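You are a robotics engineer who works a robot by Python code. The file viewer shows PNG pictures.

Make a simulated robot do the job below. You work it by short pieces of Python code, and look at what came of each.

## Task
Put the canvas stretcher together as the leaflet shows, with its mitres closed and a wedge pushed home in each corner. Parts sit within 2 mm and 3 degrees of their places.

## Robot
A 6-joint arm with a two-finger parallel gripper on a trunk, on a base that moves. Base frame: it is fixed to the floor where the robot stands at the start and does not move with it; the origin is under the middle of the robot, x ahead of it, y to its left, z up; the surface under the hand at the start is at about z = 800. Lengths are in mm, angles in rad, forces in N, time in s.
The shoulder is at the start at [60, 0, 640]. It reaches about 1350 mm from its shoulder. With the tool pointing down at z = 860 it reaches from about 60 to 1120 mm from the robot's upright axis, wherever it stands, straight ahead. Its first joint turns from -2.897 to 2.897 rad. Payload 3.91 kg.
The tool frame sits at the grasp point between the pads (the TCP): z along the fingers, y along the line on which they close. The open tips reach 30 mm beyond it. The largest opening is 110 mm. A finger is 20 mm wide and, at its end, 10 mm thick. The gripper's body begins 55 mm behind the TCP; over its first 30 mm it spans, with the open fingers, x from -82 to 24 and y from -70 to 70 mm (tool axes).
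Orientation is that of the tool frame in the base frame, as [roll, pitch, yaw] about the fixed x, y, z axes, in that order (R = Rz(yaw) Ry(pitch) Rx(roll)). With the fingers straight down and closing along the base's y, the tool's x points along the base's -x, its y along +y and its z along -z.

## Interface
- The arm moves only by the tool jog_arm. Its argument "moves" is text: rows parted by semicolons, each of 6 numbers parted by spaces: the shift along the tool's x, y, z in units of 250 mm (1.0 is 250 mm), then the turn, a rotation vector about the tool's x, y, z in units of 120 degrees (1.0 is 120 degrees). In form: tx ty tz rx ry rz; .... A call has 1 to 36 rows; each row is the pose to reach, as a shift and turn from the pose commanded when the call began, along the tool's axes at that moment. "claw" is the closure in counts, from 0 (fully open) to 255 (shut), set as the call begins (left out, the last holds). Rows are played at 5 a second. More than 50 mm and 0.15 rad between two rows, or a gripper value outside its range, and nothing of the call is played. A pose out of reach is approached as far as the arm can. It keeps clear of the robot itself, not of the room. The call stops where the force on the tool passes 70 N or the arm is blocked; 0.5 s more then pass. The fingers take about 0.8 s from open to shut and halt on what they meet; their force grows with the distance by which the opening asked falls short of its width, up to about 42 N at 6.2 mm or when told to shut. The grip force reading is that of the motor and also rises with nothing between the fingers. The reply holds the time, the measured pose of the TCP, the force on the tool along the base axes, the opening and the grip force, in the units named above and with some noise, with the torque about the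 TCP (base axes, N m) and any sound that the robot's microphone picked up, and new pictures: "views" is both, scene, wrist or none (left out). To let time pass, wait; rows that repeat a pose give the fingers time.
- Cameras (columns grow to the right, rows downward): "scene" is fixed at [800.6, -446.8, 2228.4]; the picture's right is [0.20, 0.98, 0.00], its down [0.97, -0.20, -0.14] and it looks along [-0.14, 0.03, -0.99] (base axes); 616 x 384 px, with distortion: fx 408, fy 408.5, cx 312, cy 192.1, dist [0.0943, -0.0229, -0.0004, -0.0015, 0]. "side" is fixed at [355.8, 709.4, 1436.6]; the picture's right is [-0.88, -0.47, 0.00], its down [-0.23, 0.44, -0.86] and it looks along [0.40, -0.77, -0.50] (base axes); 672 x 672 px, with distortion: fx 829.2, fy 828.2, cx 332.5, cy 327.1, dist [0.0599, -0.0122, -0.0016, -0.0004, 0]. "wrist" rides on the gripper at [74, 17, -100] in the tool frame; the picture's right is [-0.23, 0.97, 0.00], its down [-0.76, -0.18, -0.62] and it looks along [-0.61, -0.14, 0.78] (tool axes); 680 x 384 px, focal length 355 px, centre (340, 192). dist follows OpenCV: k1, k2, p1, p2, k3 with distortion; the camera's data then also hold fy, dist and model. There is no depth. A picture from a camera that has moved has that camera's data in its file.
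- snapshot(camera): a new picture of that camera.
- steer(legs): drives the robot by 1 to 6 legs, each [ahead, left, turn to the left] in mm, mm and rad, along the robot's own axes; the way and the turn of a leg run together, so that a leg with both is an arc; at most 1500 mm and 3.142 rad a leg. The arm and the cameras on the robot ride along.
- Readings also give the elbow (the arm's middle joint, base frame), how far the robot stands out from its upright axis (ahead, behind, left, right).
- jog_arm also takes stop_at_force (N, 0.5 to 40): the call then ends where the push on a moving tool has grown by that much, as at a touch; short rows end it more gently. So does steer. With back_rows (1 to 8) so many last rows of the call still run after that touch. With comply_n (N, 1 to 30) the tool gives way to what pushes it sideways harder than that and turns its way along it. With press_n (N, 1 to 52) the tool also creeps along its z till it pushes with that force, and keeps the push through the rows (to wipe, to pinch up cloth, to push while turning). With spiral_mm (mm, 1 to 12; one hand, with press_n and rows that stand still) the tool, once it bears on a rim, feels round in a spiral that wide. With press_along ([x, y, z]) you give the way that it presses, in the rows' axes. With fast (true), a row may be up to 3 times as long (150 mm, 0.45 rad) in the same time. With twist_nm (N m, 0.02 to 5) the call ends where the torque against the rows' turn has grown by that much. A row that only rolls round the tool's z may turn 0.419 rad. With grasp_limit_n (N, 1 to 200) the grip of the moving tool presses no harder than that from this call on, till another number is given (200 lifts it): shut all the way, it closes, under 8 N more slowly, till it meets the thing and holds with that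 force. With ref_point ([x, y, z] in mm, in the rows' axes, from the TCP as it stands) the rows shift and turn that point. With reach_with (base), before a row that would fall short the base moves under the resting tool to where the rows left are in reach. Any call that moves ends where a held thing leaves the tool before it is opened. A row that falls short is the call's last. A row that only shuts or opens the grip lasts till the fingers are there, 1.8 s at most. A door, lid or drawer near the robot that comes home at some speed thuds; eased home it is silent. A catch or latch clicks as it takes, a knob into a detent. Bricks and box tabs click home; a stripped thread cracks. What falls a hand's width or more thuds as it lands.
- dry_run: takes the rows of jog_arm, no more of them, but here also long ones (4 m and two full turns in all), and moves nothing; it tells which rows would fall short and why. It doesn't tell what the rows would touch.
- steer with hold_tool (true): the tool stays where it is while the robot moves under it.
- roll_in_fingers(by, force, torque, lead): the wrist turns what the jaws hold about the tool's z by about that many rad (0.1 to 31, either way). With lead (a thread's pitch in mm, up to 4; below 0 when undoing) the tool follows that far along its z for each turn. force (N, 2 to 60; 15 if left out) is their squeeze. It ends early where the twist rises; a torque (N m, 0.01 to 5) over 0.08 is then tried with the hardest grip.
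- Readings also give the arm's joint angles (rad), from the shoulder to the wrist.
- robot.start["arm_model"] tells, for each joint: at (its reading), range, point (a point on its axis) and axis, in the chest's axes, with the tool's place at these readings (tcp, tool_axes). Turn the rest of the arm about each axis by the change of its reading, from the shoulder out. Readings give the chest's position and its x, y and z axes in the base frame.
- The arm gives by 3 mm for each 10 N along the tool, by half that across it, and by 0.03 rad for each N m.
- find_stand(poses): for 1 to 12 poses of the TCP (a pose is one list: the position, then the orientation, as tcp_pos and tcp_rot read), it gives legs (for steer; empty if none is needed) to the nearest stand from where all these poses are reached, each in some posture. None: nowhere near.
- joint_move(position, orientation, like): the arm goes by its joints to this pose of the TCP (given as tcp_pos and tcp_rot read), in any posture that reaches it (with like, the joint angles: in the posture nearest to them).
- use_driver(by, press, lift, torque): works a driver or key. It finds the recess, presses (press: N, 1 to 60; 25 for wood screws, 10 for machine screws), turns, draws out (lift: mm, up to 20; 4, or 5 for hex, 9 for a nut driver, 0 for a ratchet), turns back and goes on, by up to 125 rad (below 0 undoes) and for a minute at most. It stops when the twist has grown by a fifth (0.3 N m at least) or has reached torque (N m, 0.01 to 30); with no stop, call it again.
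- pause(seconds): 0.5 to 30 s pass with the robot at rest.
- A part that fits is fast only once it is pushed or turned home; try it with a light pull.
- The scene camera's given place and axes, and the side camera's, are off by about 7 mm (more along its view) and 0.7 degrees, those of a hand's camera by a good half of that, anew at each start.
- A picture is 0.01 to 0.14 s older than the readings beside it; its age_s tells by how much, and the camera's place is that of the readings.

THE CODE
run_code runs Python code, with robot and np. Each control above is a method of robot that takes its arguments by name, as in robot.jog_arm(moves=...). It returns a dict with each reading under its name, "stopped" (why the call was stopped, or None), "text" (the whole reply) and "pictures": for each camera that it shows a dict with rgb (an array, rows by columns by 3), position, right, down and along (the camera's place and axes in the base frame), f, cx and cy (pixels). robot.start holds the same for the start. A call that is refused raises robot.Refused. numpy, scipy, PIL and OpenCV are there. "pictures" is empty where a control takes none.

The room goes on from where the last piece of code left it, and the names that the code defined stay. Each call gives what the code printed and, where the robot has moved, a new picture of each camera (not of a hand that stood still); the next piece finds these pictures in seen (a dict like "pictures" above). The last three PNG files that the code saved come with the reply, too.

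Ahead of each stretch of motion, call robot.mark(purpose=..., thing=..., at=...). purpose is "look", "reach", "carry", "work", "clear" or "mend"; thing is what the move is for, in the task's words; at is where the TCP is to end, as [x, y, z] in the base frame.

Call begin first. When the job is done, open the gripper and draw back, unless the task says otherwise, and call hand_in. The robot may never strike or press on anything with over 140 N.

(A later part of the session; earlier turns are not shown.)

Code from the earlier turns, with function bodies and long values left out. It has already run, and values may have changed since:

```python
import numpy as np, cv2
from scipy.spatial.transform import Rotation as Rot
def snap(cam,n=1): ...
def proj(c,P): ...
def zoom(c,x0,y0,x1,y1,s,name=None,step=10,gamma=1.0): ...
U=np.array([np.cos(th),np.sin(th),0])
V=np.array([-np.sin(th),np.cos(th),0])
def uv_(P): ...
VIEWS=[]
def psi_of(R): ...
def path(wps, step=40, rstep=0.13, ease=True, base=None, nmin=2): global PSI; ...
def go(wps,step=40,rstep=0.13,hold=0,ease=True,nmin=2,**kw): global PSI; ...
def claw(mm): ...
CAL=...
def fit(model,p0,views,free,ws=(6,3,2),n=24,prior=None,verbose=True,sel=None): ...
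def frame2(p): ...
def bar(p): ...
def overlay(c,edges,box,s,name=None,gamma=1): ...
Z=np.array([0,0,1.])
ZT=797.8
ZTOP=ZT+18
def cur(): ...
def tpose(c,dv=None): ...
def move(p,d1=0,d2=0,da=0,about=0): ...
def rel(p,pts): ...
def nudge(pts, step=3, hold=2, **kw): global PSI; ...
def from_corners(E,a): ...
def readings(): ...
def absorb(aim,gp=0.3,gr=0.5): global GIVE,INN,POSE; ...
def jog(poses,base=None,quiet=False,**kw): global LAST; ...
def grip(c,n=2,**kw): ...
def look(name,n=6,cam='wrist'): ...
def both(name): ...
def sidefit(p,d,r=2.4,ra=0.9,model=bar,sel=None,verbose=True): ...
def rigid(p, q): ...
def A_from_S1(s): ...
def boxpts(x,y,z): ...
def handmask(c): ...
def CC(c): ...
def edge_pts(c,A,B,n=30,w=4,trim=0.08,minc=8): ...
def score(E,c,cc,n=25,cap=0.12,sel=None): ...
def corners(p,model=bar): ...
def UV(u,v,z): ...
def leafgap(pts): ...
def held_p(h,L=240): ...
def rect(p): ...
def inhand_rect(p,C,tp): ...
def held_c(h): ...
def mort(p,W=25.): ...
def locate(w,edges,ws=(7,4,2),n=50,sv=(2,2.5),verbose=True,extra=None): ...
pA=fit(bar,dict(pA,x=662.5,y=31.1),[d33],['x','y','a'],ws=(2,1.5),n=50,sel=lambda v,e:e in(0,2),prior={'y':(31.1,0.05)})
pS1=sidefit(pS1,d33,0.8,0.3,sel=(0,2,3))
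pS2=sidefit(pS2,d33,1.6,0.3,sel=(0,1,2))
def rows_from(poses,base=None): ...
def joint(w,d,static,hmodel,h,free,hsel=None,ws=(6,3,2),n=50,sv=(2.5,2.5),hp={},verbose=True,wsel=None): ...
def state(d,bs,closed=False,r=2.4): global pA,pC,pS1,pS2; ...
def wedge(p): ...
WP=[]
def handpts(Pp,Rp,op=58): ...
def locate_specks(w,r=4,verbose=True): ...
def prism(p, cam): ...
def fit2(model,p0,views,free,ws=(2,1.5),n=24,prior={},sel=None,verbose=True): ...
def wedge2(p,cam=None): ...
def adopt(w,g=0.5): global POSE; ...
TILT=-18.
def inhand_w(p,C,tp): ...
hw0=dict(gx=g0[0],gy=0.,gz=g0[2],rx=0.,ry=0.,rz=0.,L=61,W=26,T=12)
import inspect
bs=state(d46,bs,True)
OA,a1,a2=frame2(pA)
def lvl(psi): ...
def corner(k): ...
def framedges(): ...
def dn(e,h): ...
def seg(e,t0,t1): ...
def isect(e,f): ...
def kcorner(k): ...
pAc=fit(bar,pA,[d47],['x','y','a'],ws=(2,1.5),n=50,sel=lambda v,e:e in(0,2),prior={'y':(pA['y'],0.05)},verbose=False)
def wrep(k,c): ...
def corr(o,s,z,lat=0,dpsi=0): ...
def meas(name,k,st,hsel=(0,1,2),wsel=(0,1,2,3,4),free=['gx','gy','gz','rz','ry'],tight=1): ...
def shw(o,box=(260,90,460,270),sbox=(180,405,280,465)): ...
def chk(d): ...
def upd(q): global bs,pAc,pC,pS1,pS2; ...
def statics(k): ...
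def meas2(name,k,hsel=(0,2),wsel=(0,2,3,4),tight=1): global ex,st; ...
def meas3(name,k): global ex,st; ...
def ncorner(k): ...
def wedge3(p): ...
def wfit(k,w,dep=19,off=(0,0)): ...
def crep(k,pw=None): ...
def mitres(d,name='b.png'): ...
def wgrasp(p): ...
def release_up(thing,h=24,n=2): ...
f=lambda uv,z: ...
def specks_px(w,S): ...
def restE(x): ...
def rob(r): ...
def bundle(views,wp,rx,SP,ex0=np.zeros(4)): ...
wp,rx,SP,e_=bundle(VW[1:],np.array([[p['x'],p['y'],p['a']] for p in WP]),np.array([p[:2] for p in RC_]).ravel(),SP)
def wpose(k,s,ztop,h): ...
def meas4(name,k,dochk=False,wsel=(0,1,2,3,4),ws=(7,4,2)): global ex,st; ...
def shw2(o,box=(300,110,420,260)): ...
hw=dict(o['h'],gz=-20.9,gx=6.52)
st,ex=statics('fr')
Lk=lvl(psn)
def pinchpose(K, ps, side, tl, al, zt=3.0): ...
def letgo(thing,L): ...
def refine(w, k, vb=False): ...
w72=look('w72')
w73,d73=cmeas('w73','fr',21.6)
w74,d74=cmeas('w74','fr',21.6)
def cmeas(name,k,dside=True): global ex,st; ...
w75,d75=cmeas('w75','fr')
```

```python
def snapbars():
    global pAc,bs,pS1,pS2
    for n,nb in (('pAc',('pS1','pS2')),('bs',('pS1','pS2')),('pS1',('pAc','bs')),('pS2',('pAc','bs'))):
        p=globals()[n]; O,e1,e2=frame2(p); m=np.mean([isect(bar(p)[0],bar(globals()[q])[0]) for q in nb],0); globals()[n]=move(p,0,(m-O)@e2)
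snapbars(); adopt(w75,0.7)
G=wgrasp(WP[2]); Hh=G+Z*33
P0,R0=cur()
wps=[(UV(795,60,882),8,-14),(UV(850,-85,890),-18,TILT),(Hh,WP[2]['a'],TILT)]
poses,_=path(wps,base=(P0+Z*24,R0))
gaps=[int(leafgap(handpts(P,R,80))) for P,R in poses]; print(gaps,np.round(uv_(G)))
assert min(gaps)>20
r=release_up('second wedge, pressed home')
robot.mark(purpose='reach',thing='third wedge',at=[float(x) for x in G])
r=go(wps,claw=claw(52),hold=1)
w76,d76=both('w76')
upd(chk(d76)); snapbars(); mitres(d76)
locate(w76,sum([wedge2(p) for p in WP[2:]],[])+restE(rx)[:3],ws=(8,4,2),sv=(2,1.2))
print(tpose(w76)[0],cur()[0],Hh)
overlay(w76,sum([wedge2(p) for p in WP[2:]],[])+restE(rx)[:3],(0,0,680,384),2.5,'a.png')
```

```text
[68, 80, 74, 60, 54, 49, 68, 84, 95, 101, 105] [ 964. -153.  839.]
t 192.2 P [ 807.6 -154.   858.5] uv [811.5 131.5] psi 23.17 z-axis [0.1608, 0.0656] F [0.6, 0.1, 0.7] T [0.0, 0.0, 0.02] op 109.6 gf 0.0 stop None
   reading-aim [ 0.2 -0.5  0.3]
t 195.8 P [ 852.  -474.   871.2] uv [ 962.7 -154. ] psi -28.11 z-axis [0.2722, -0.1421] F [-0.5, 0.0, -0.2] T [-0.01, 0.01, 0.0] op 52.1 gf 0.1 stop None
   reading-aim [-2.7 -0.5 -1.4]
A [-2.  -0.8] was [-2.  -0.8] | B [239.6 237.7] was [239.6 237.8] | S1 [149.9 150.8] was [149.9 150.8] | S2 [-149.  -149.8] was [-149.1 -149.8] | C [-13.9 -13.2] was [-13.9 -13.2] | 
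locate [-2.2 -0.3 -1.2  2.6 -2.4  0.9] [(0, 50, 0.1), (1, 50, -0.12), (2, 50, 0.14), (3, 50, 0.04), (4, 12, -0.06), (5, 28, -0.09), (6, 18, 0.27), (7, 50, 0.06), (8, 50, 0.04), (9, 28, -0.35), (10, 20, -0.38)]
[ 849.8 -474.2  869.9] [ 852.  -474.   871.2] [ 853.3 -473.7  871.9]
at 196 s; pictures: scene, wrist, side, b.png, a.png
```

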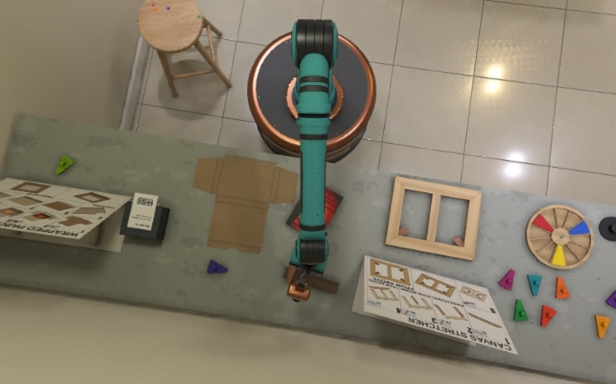

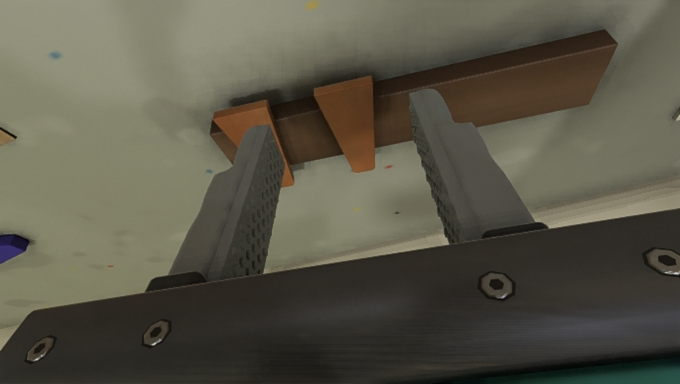

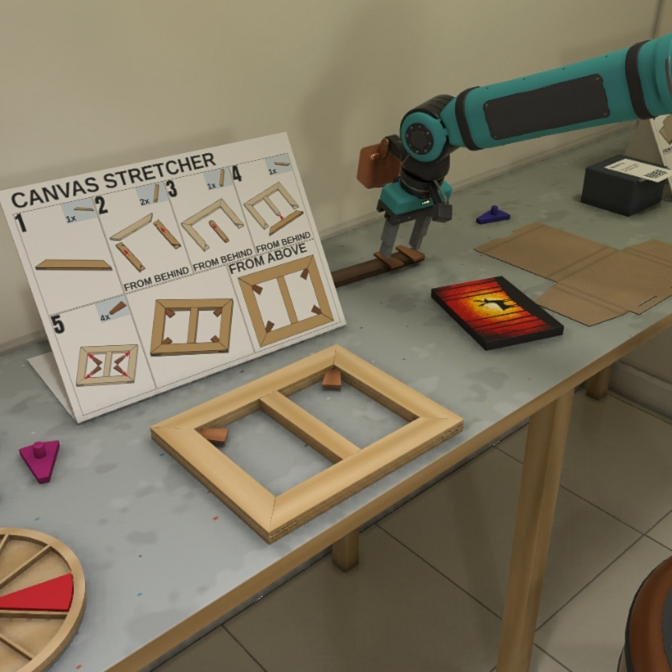

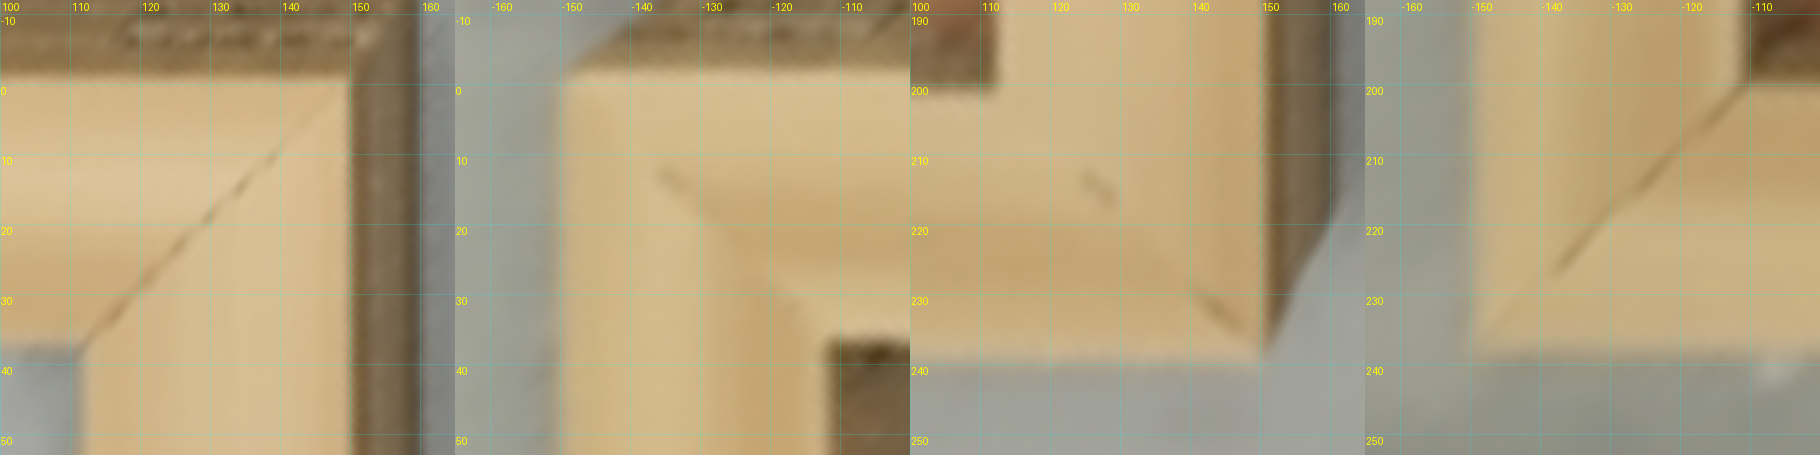

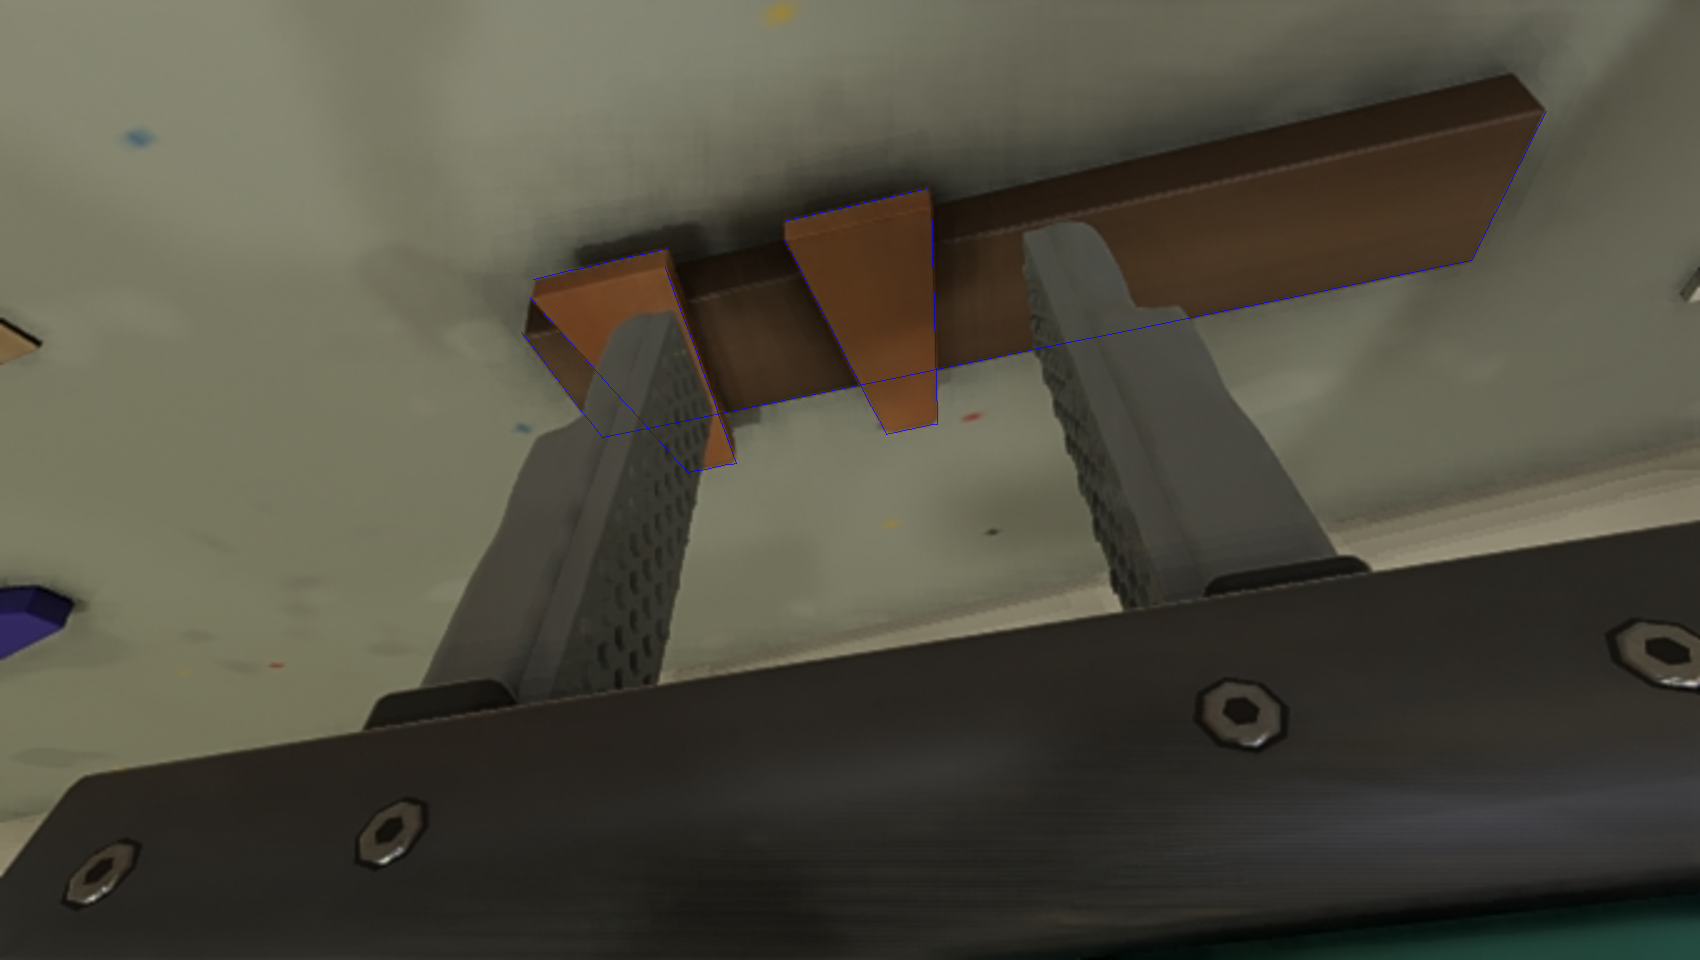

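```python
adopt(w76,1.0)
r=go([(G-np.array([1.6,0.4,-0.9]),WP[2]['a'],TILT)],step=12,claw=claw(37),hold=1)
def atwedge(name):
    w=look(name); return w,fit(lambda p:inhand_w(p,CAL,tpose(w)),hw0,[w],['gx','gy','gz','rz'],ws=(8,4,2),n=40)
def closew(name,h):
    global hw
    r=grip(255,2); w=look(name)
    hw=fit(lambda p:inhand_w(p,CAL,tpose(w)),dict(h,gx=h['gx']+0.4,gy=0),[w],['gx','gy','gz','rz'],ws=(5,3,2),n=40)
    overlay(w,inhand_w(hw,CAL,tpose(w)),(260,90,460,250),6,'a.png'); return w
w77,h=atwedge('w77')
if abs(h['gy'])<0.7 and abs(h['gx']-7)<1.5 and -23.5<h['gz']<-21.2: w78=closew('w78',h)
```

```text
t 197.1 P [ 852.3 -474.1  839.7] uv [ 963.1 -154. ] psi -28.03 z-axis [0.271, -0.1457] F [-0.6, 0.2, 0.7] T [0.01, 0.0, 0.01] op 36.9 gf 0.2 stop None
   reading-aim [ 2.  -0.2 -0.2]
{'gx': 7.51, 'gy': 0.42, 'gz': -23.15, 'rx': 0.0, 'ry': 0.0, 'rz': -0.0, 'L': 61.0, 'W': 26.0, 'T': 12.0}
   [(0, 0, 39, 0.23), (0, 1, 40, -0.22), (0, 2, 40, 0.23), (0, 3, 11, -0.44), (0, 4, 40, 0.01)]
t 197.8 P [ 852.7 -474.2  839.6] uv [ 963.5 -154. ] psi -28.02 z-axis [0.27, -0.1457] F [-0.7, 0.8, 0.9] T [-0.01, 0.0, 0.0] op 24.3 gf 42.1 stop None
   > mean force: [0.02, 0.07, 0.25]
   reading-aim [ 1.3 -0.3 -0.4]
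{'gx': 7.23, 'gy': -0.12, 'gz': -22.47, 'rx': 0.0, 'ry': 0.0, 'rz': 0.02, 'L': 61.0, 'W': 26.0, 'T': 12.0}
   [(0, 0, 36, 0.15), (0, 1, 40, -0.08), (0, 2, 23, 0.23), (0, 3, 11, -0.26), (0, 4, 40, 0.04)]
at 198 s; pictures: scene, wrist, side, a.png
```

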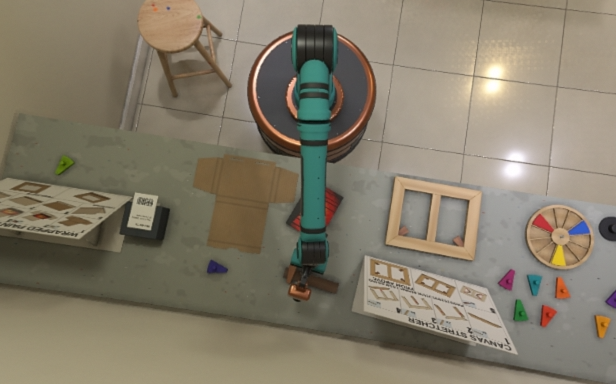

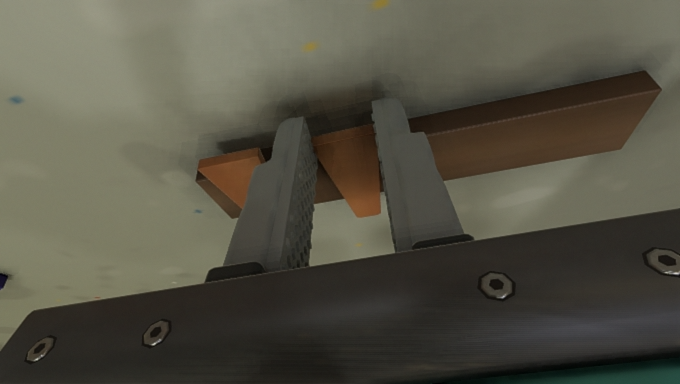

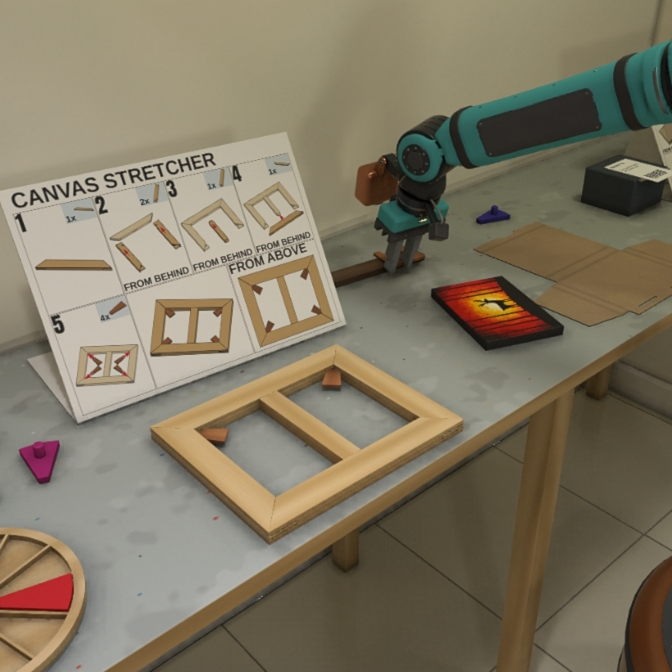

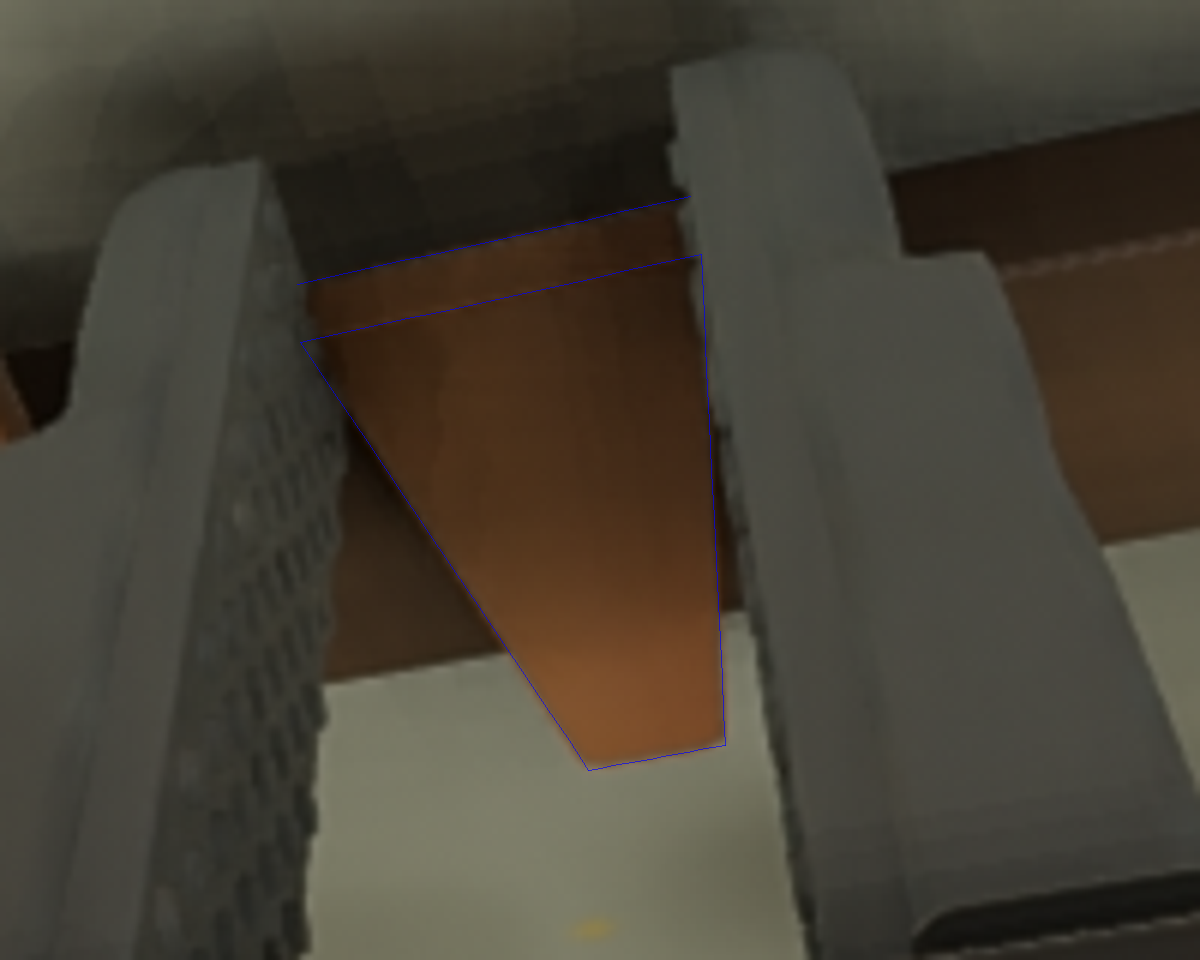

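```python
adopt(w78,0.5); hw=dict(hw,gz=-22.2,gx=hw['gx']-0.32)
P0=cur()[0]; H,ps=wpose('nl',14,ZTOP+16,hw); Pend,_=wpose('nl',-16,ZT+11.5,hw)
wps=[(P0+Z*22-U*6,-27,TILT),(UV(865,-105,885),-2,TILT),(UV(770,70,888),45,TILT),(H+Z*14-V*24+U*4,ps-12,TILT),(H,ps,TILT)]
poses,_=path(wps,rstep=0.14); gaps=[int(leafgap(handpts(P,R,30))) for P,R in poses]; print(gaps,ps,len(poses)); assert min(gaps)>20
t=robot.dry_run(moves=rows_from(poses))['text']; print(t); assert 'every row is in reach' in t
robot.mark(purpose='carry',thing='third wedge to the near left corner',at=[float(x) for x in Pend])
r=go(wps,rstep=0.14,hold=2)
st,ex=statics('nl')
o=meas4('w79','nl',ws=(10,5,2))
overlay(o['w'],st+ex+inhand_w(o['h'],CAL,tpose(o['w'])),(0,0,680,384),2.8,'a.png')
overlay(o['d'],st+inhand_w(o['h'],CAL,tpose(o['w'])),(230,410,340,520),12,'b.png')
```

```text
[107, 104, 91, 65, 54, 52, 70, 99, 122, 139, 155, 168, 180, 187, 193, 198, 203, 198, 190] 112.3634445352581 19
every row is in reach
t 203.1 P [773.6  48.1 856. ] uv [710.5 309.8] psi 112.23 z-axis [-0.1154, 0.2844] F [-0.7, -0.4, -0.5] T [-0.02, 0.01, -0.01] op 24.3 gf 42.0 stop None
   > mean force: [0.09, 0.17, -0.24]
   reading-aim [5.3 2.5 1.2]
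joint [0.118, 0.807, -0.87, 0.315, 0.269, -1.546, 0.141, 0.118, -0.002] [('s', 0, 19, -0.11), ('s', 1, 19, -0.12), ('s', 2, 33, 0.06), ('s', 3, 32, 0.05), ('s', 5, 16, -0.05), ('hw', 0, 37, -0.13), ('hw', 1, 50, -0.66), ('hw', 2, 26, -0.11), ('hw', 3, 18, -0.31), ('hw', 4, 48, -0.18)]
{'s': 13.09, 'lat': -4.27, 'latb': -3.9, 'back': 74.09, 'yaw': -0.34, 'zt': 33.57, 'zb': 33.68, 'roll': -0.02}
at 203 s; pictures: scene, wrist, side, a.png, b.png
```

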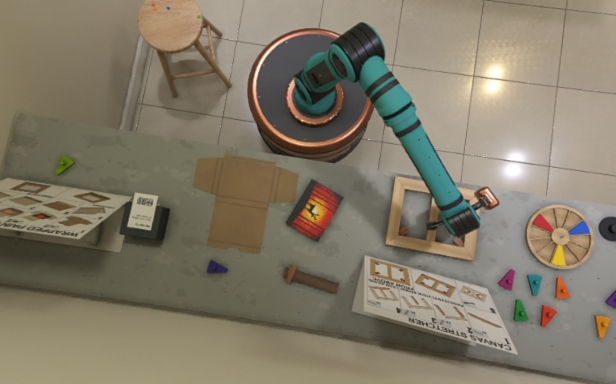

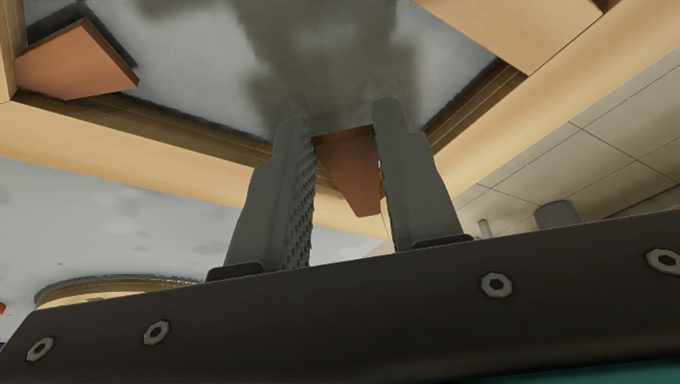

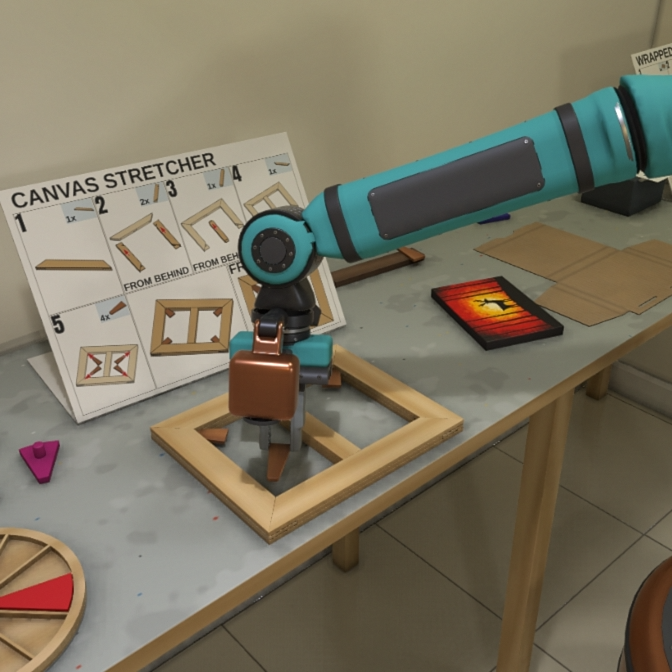

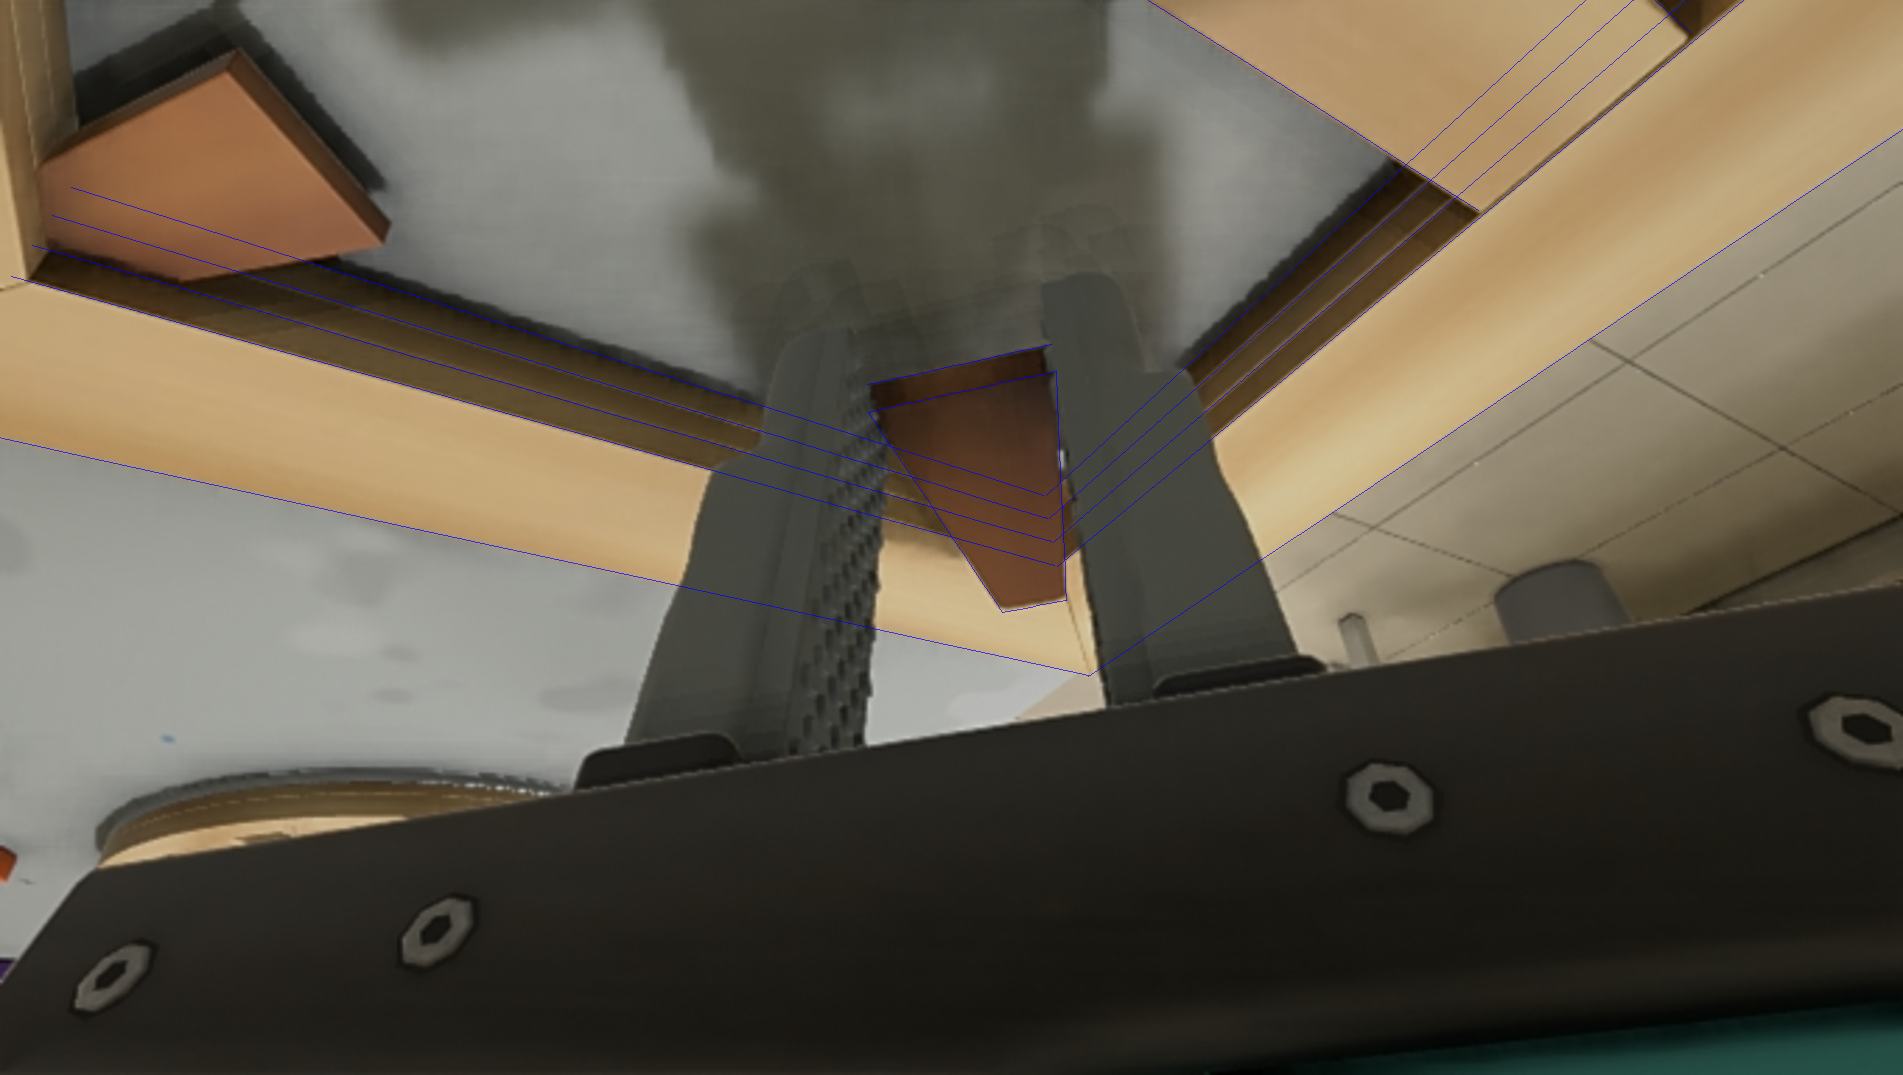

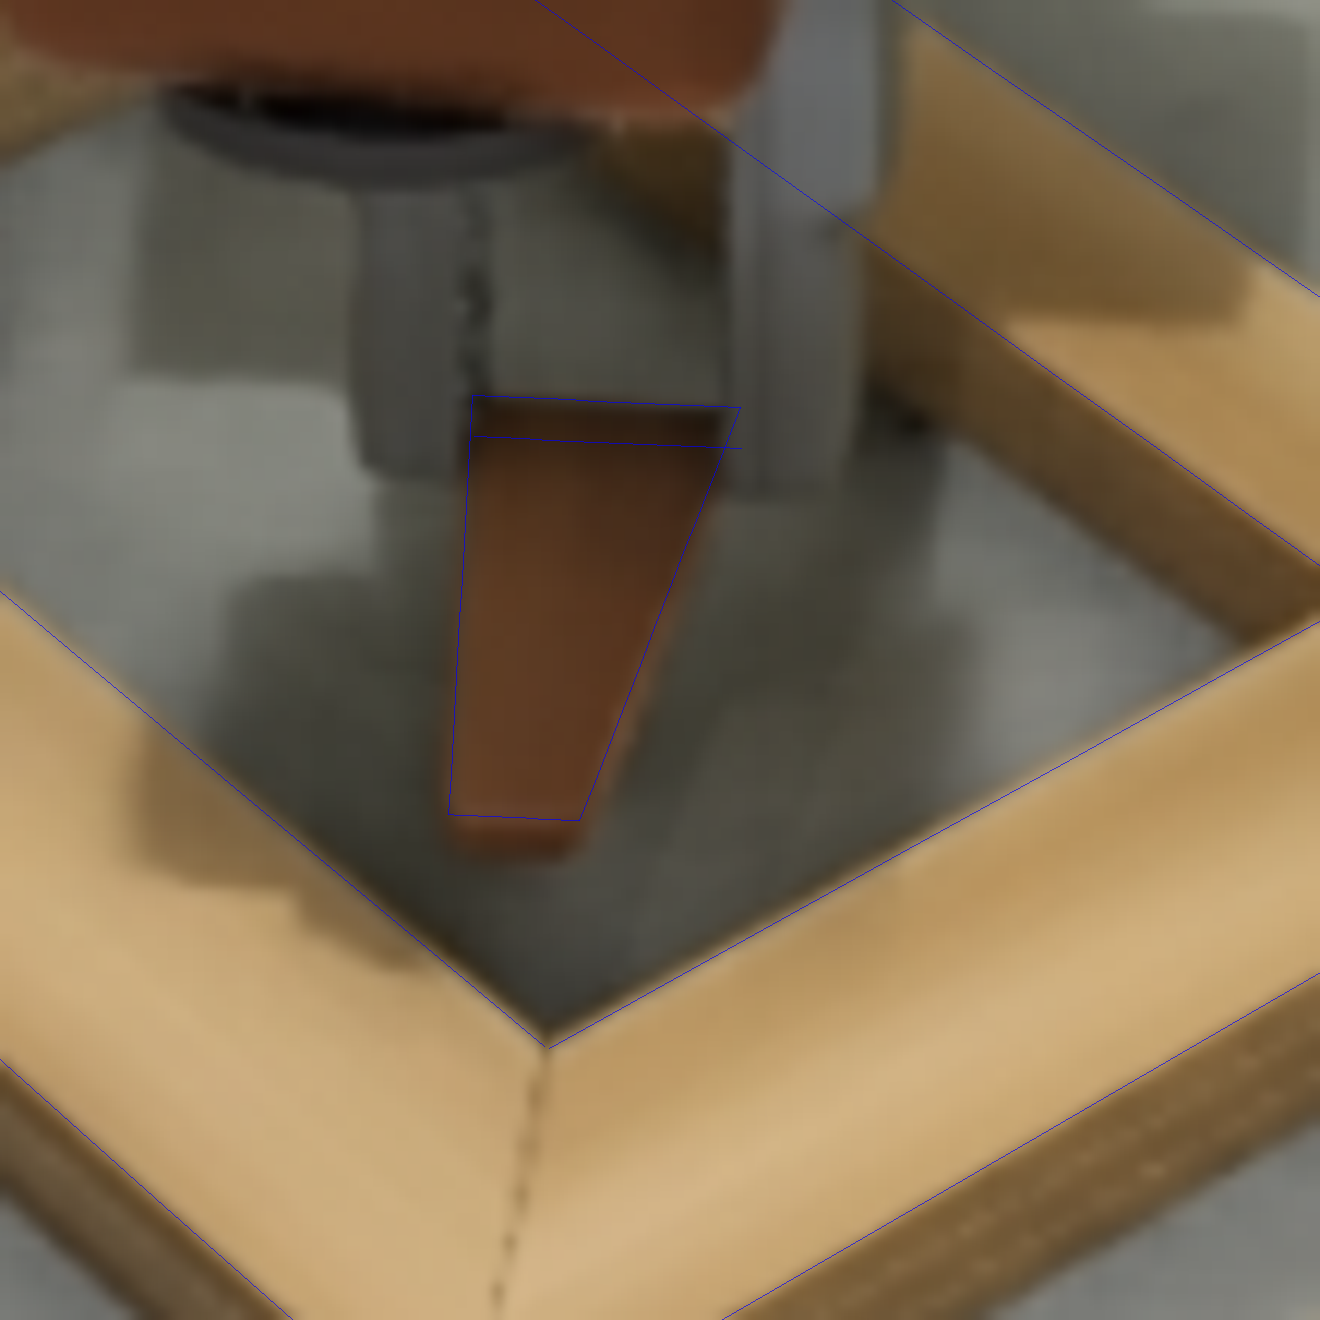

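```python
def inhand_w2(p,C,tp):
    E=inhand_w(p,C,tp); d=E[4][0]-E[3][0]; return E+[(E[1][0]+d,E[1][1]+d)]
h,c=joint(o['w'],o['d'],st,inhand_w2,hw,['gx','gy','gz','rz','ry'],hsel=(0,2,5),wsel=(0,1,2,3,4),ws=(4,2),hp={'gx':1,'gy':.3,'gz':1,'rz':0.005,'ry':0.01}); print({k:round(float(v),3) for k,v in h.items()}); wrep('nl',c)
adopt(o['w'],0.7)
D=corr(o,13,12.9,-2.0,0.2); print(D)
r=nudge([(D*[1,1,0.3],0.2),(D*[1,1,0.85],0.2),(D,0.2)],step=6,hold=2)
o=meas4('w80','nl')
w=o['w']; fit(lambda p:inhand_w(p,CAL,tpose(w)),hw,[w],['gx','gy','gz','rz'],ws=(3,2),n=50)
h,c=joint(o['w'],o['d'],st,inhand_w2,hw,['gx','gy','gz','rz','ry'],hsel=(0,2,5),wsel=(0,1,2,3,4),ws=(4,2),hp={'gx':1,'gy':.3,'gz':1,'rz':0.005,'ry':0.01}); print({k:round(float(v),3) for k,v in h.items()}); wrep('nl',c)
shw2(o)
overlay(o['d'],st+inhand_w2(o['h'],CAL,tpose(o['w'])),(250,445,310,510),16,'b.png')
```

```text
joint [0.656, -0.487, 0.465, -1.476, 0.933, -1.987, -1.881, 0.56, 2.078, -0.008, 0.022] [('s', 0, 19, -0.2), ('s', 1, 19, -0.42), ('s', 2, 33, -0.11), ('s', 3, 32, 0.08), ('s', 5, 17, -0.23), ('h', 0, 32, 0.13), ('h', 2, 22, 1.23), ('h', 5, 45, -0.07), ('hw', 0, 37, -0.25), ('hw', 1, 50, 0.01), ('hw', 2, 24, -0.48), ('hw', 3, 18, 0.19), ('hw', 4, 47, -0.11)]
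{'gx': 5.03, 'gy': 0.44, 'gz': -20.122, 'rx': 0.0, 'ry': 0.022, 'rz': 0.012, 'L': 61.0, 'W': 26.0, 'T': 12.0}
{'s': 15.84, 'lat': -4.68, 'latb': -3.8, 'back': 76.82, 'yaw': -0.82, 'zt': 34.72, 'zb': 36.23, 'roll': 0.03}
[ -1.9  -0.7 -20.7]
t 204.6 P [772.   47.8 835.2] uv [709.1 309. ] psi 112.38 z-axis [-0.1164, 0.2821] F [-0.4, -0.5, -0.1] T [0.03, 0.0, 0.0] op 24.3 gf 41.8 stop None
   > mean force: [0.49, 0.19, -0.34]
   reading-aim [-0.7  0.5  0.6]
joint [-0.557, -0.029, -0.149, -2.358, 1.391, 1.109, 0.021, 0.275, -0.006] [('s', 0, 16, -0.33), ('s', 1, 19, -0.34), ('s', 2, 21, 0.02), ('s', 3, 36, 0.14), ('s', 4, 7, -0.7), ('s', 5, 24, -0.28), ('hw', 0, 41, 0.04), ('hw', 1, 50, -0.1), ('hw', 2, 32, 0.01), ('hw', 3, 46, -0.25), ('hw', 4, 40, 0.36)]
{'s': 13.47, 'lat': -1.37, 'latb': -1.11, 'back': 74.47, 'yaw': -0.24, 'zt': 13.25, 'zb': 13.59, 'roll': 0.06}
{'gx': 7.09, 'gy': 0.31, 'gz': -22.3, 'rx': 0.0, 'ry': 0.0, 'rz': 0.01, 'L': 61.0, 'W': 26.0, 'T': 12.0}
   [(0, 0, 43, 0.07), (0, 1, 50, -0.06), (0, 2, 31, 0.11), (0, 3, 50, -0.15), (0, 4, 43, 0.44)]
joint [-0.37, 0.222, -0.189, 0.865, -0.37, 1.772, -0.038, 0.352, 0.07, -0.007, 0.001] [('s', 0, 16, -0.32), ('s', 1, 20, -0.18), ('s', 2, 20, 0.06), ('s', 3, 36, 0.11), ('s', 4, 8, -0.73), ('s', 5, 24, -0.25), ('h', 0, 34, 0.12), ('h', 2, 32, 1.48), ('h', 5, 45, -0.16), ('hw', 0, 41, 0.09), ('hw', 1, 50, -0.02), ('hw', 2, 31, -0.02), ('hw', 3, 46, -0.2), ('hw', 4, 41, 0.35)]
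{'gx': 6.873, 'gy': 0.231, 'gz': -22.13, 'rx': 0.0, 'ry': 0.001, 'rz': 0.013, 'L': 61.0, 'W': 26.0, 'T': 12.0}
{'s': 13.16, 'lat': -1.03, 'latb': -0.78, 'back': 74.16, 'yaw': -0.23, 'zt': 13.09, 'zb': 13.48, 'roll': 0.05}
at 205 s; pictures: scene, wrist, side, a.png, b.png
```

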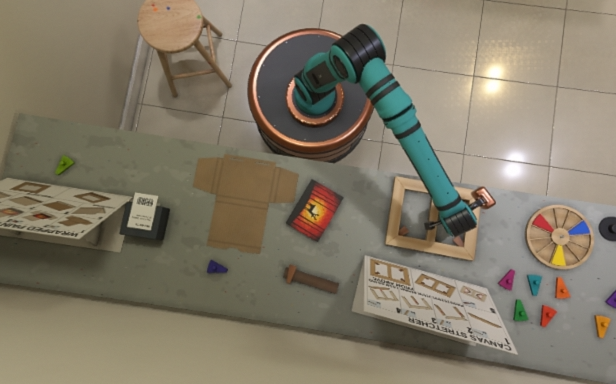

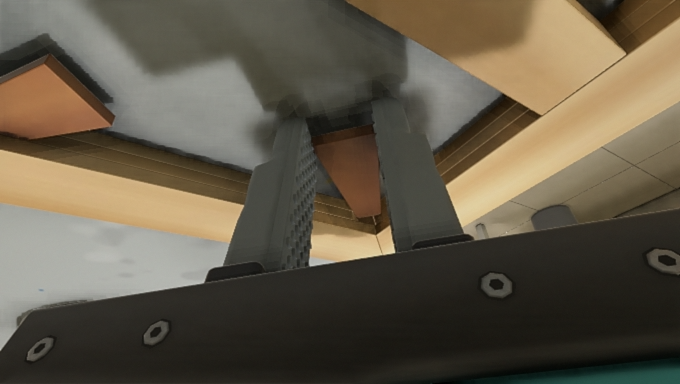

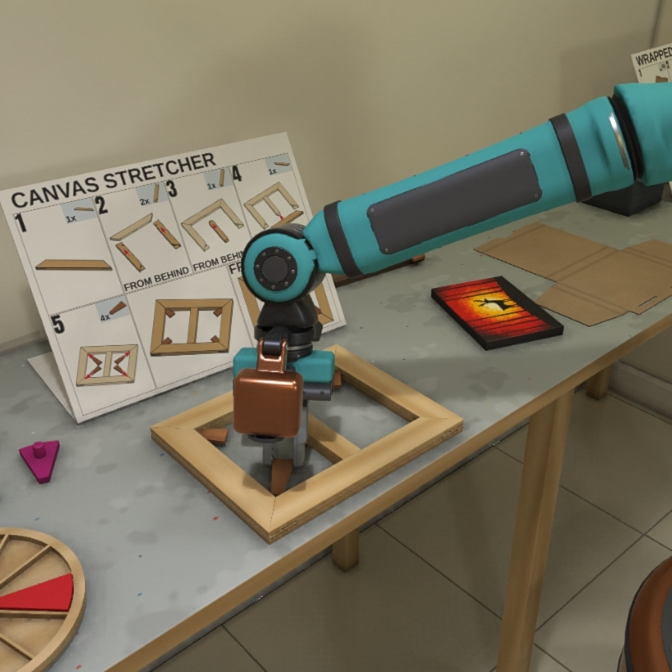

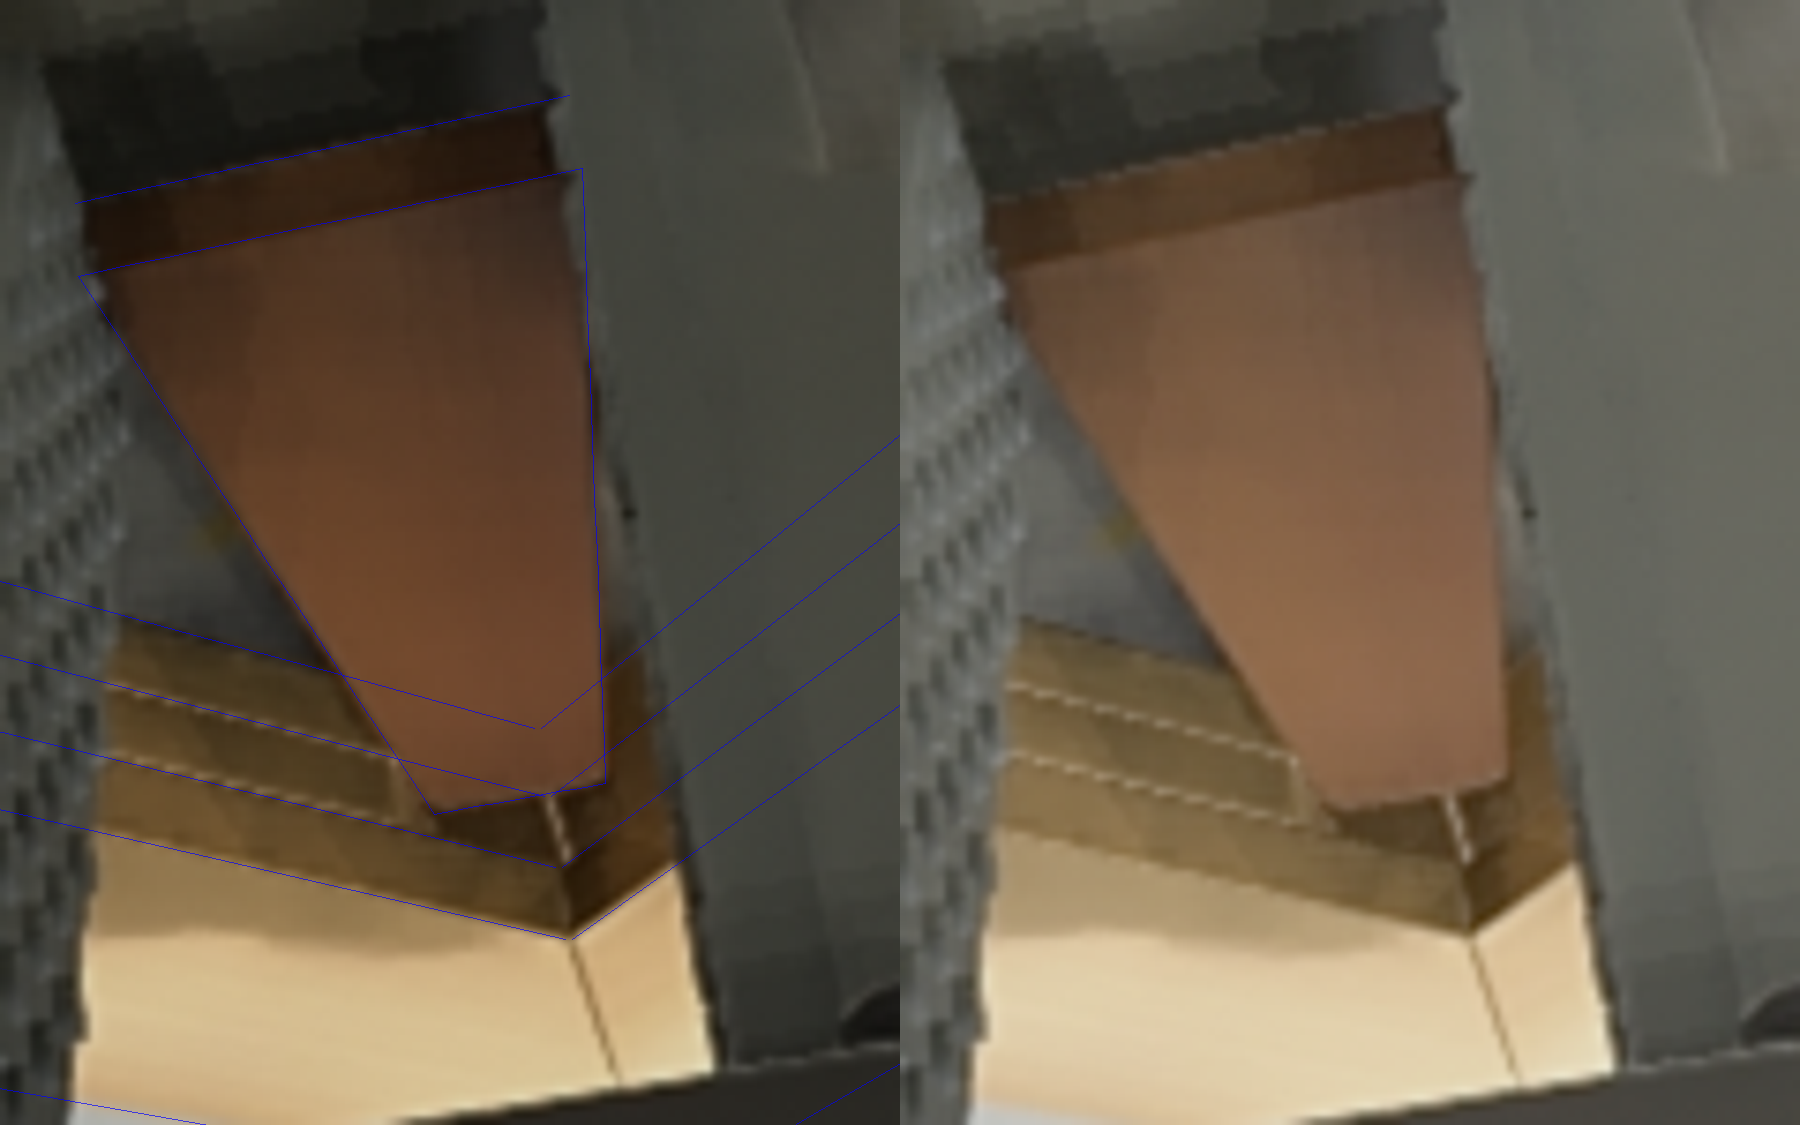

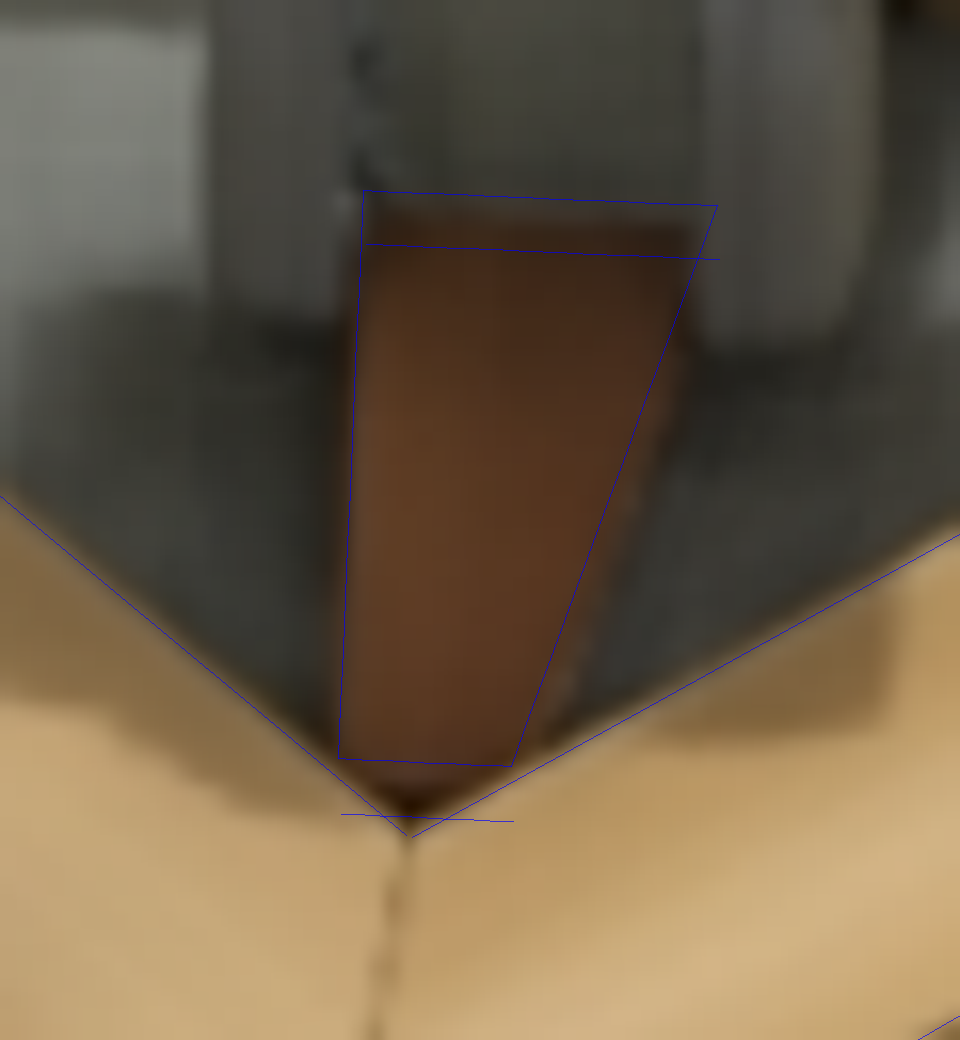

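```python
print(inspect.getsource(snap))
ps_=np.array([ (lambda r: r['pictures']['wrist']['position'] if 'pictures' in r else r['position'])(robot.snapshot(camera='wrist')) for i in range(6)]); print(ps_.std(0))
V_={v['name']:v for v in VIEWS}
def sideprof(d,h):
    E=inhand_w(h,CAL,tpose(d['w'])); c=CC(d); bk=(E[3][0]+E[3][1])/2; tp=(E[1][0]+E[1][1])/2; e1=(tp-bk)/61; e2=np.cross(Z,e1)
    t=np.arange(-10,75,0.25); q=proj(c,bk+t[:,None,None]*e1+np.linspace(-3,3,7)[None,:,None]*e2).astype(np.float32)
    im=cv2.remap(d['rgb'].astype(np.float32),q[...,0],q[...,1],cv2.INTER_CUBIC).mean(1); return t,im
import matplotlib; matplotlib.use('Agg'); import matplotlib.pyplot as plt
fig,ax=plt.subplots(2,2,figsize=(16,9))
for i,n in enumerate(('w79','w80')):
    w=V_[n]; w['dv']=np.r_[w['P']-w['tp0'][0],Rot.from_matrix(w['R']@w['tp0'][1].T).as_rotvec()*1000]; locate(w,st,ws=(7,4,2)); print(tpose(w)[0]-[0,0,ZT],w['tp0'][0]-[0,0,ZT])
    t,im=sideprof(V_['side_'+n],dict(hw,gx=7.0,gy=0.3,rz=0.013))
    for j,(a,b) in enumerate(((-10,12),(50,75))):
        for ch,cl in enumerate('rgb'): ax[i,j].plot(t,im[:,ch],cl)
        ax[i,j].plot(t,im[:,0]-im[:,1],'k'); ax[i,j].set_xlim(a,b); ax[i,j].set_ylim(-5,120); ax[i,j].grid()
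plt.savefig('a.png')
```

```text
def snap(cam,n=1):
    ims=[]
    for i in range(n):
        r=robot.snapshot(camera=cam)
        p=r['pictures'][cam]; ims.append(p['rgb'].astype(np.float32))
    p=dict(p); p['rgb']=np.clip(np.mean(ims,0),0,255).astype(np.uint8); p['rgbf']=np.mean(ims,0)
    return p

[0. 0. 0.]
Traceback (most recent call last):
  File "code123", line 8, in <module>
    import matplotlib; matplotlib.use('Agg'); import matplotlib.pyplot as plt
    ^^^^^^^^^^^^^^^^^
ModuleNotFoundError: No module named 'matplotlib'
at 205 s; pictures: none, as the robot has not moved
```

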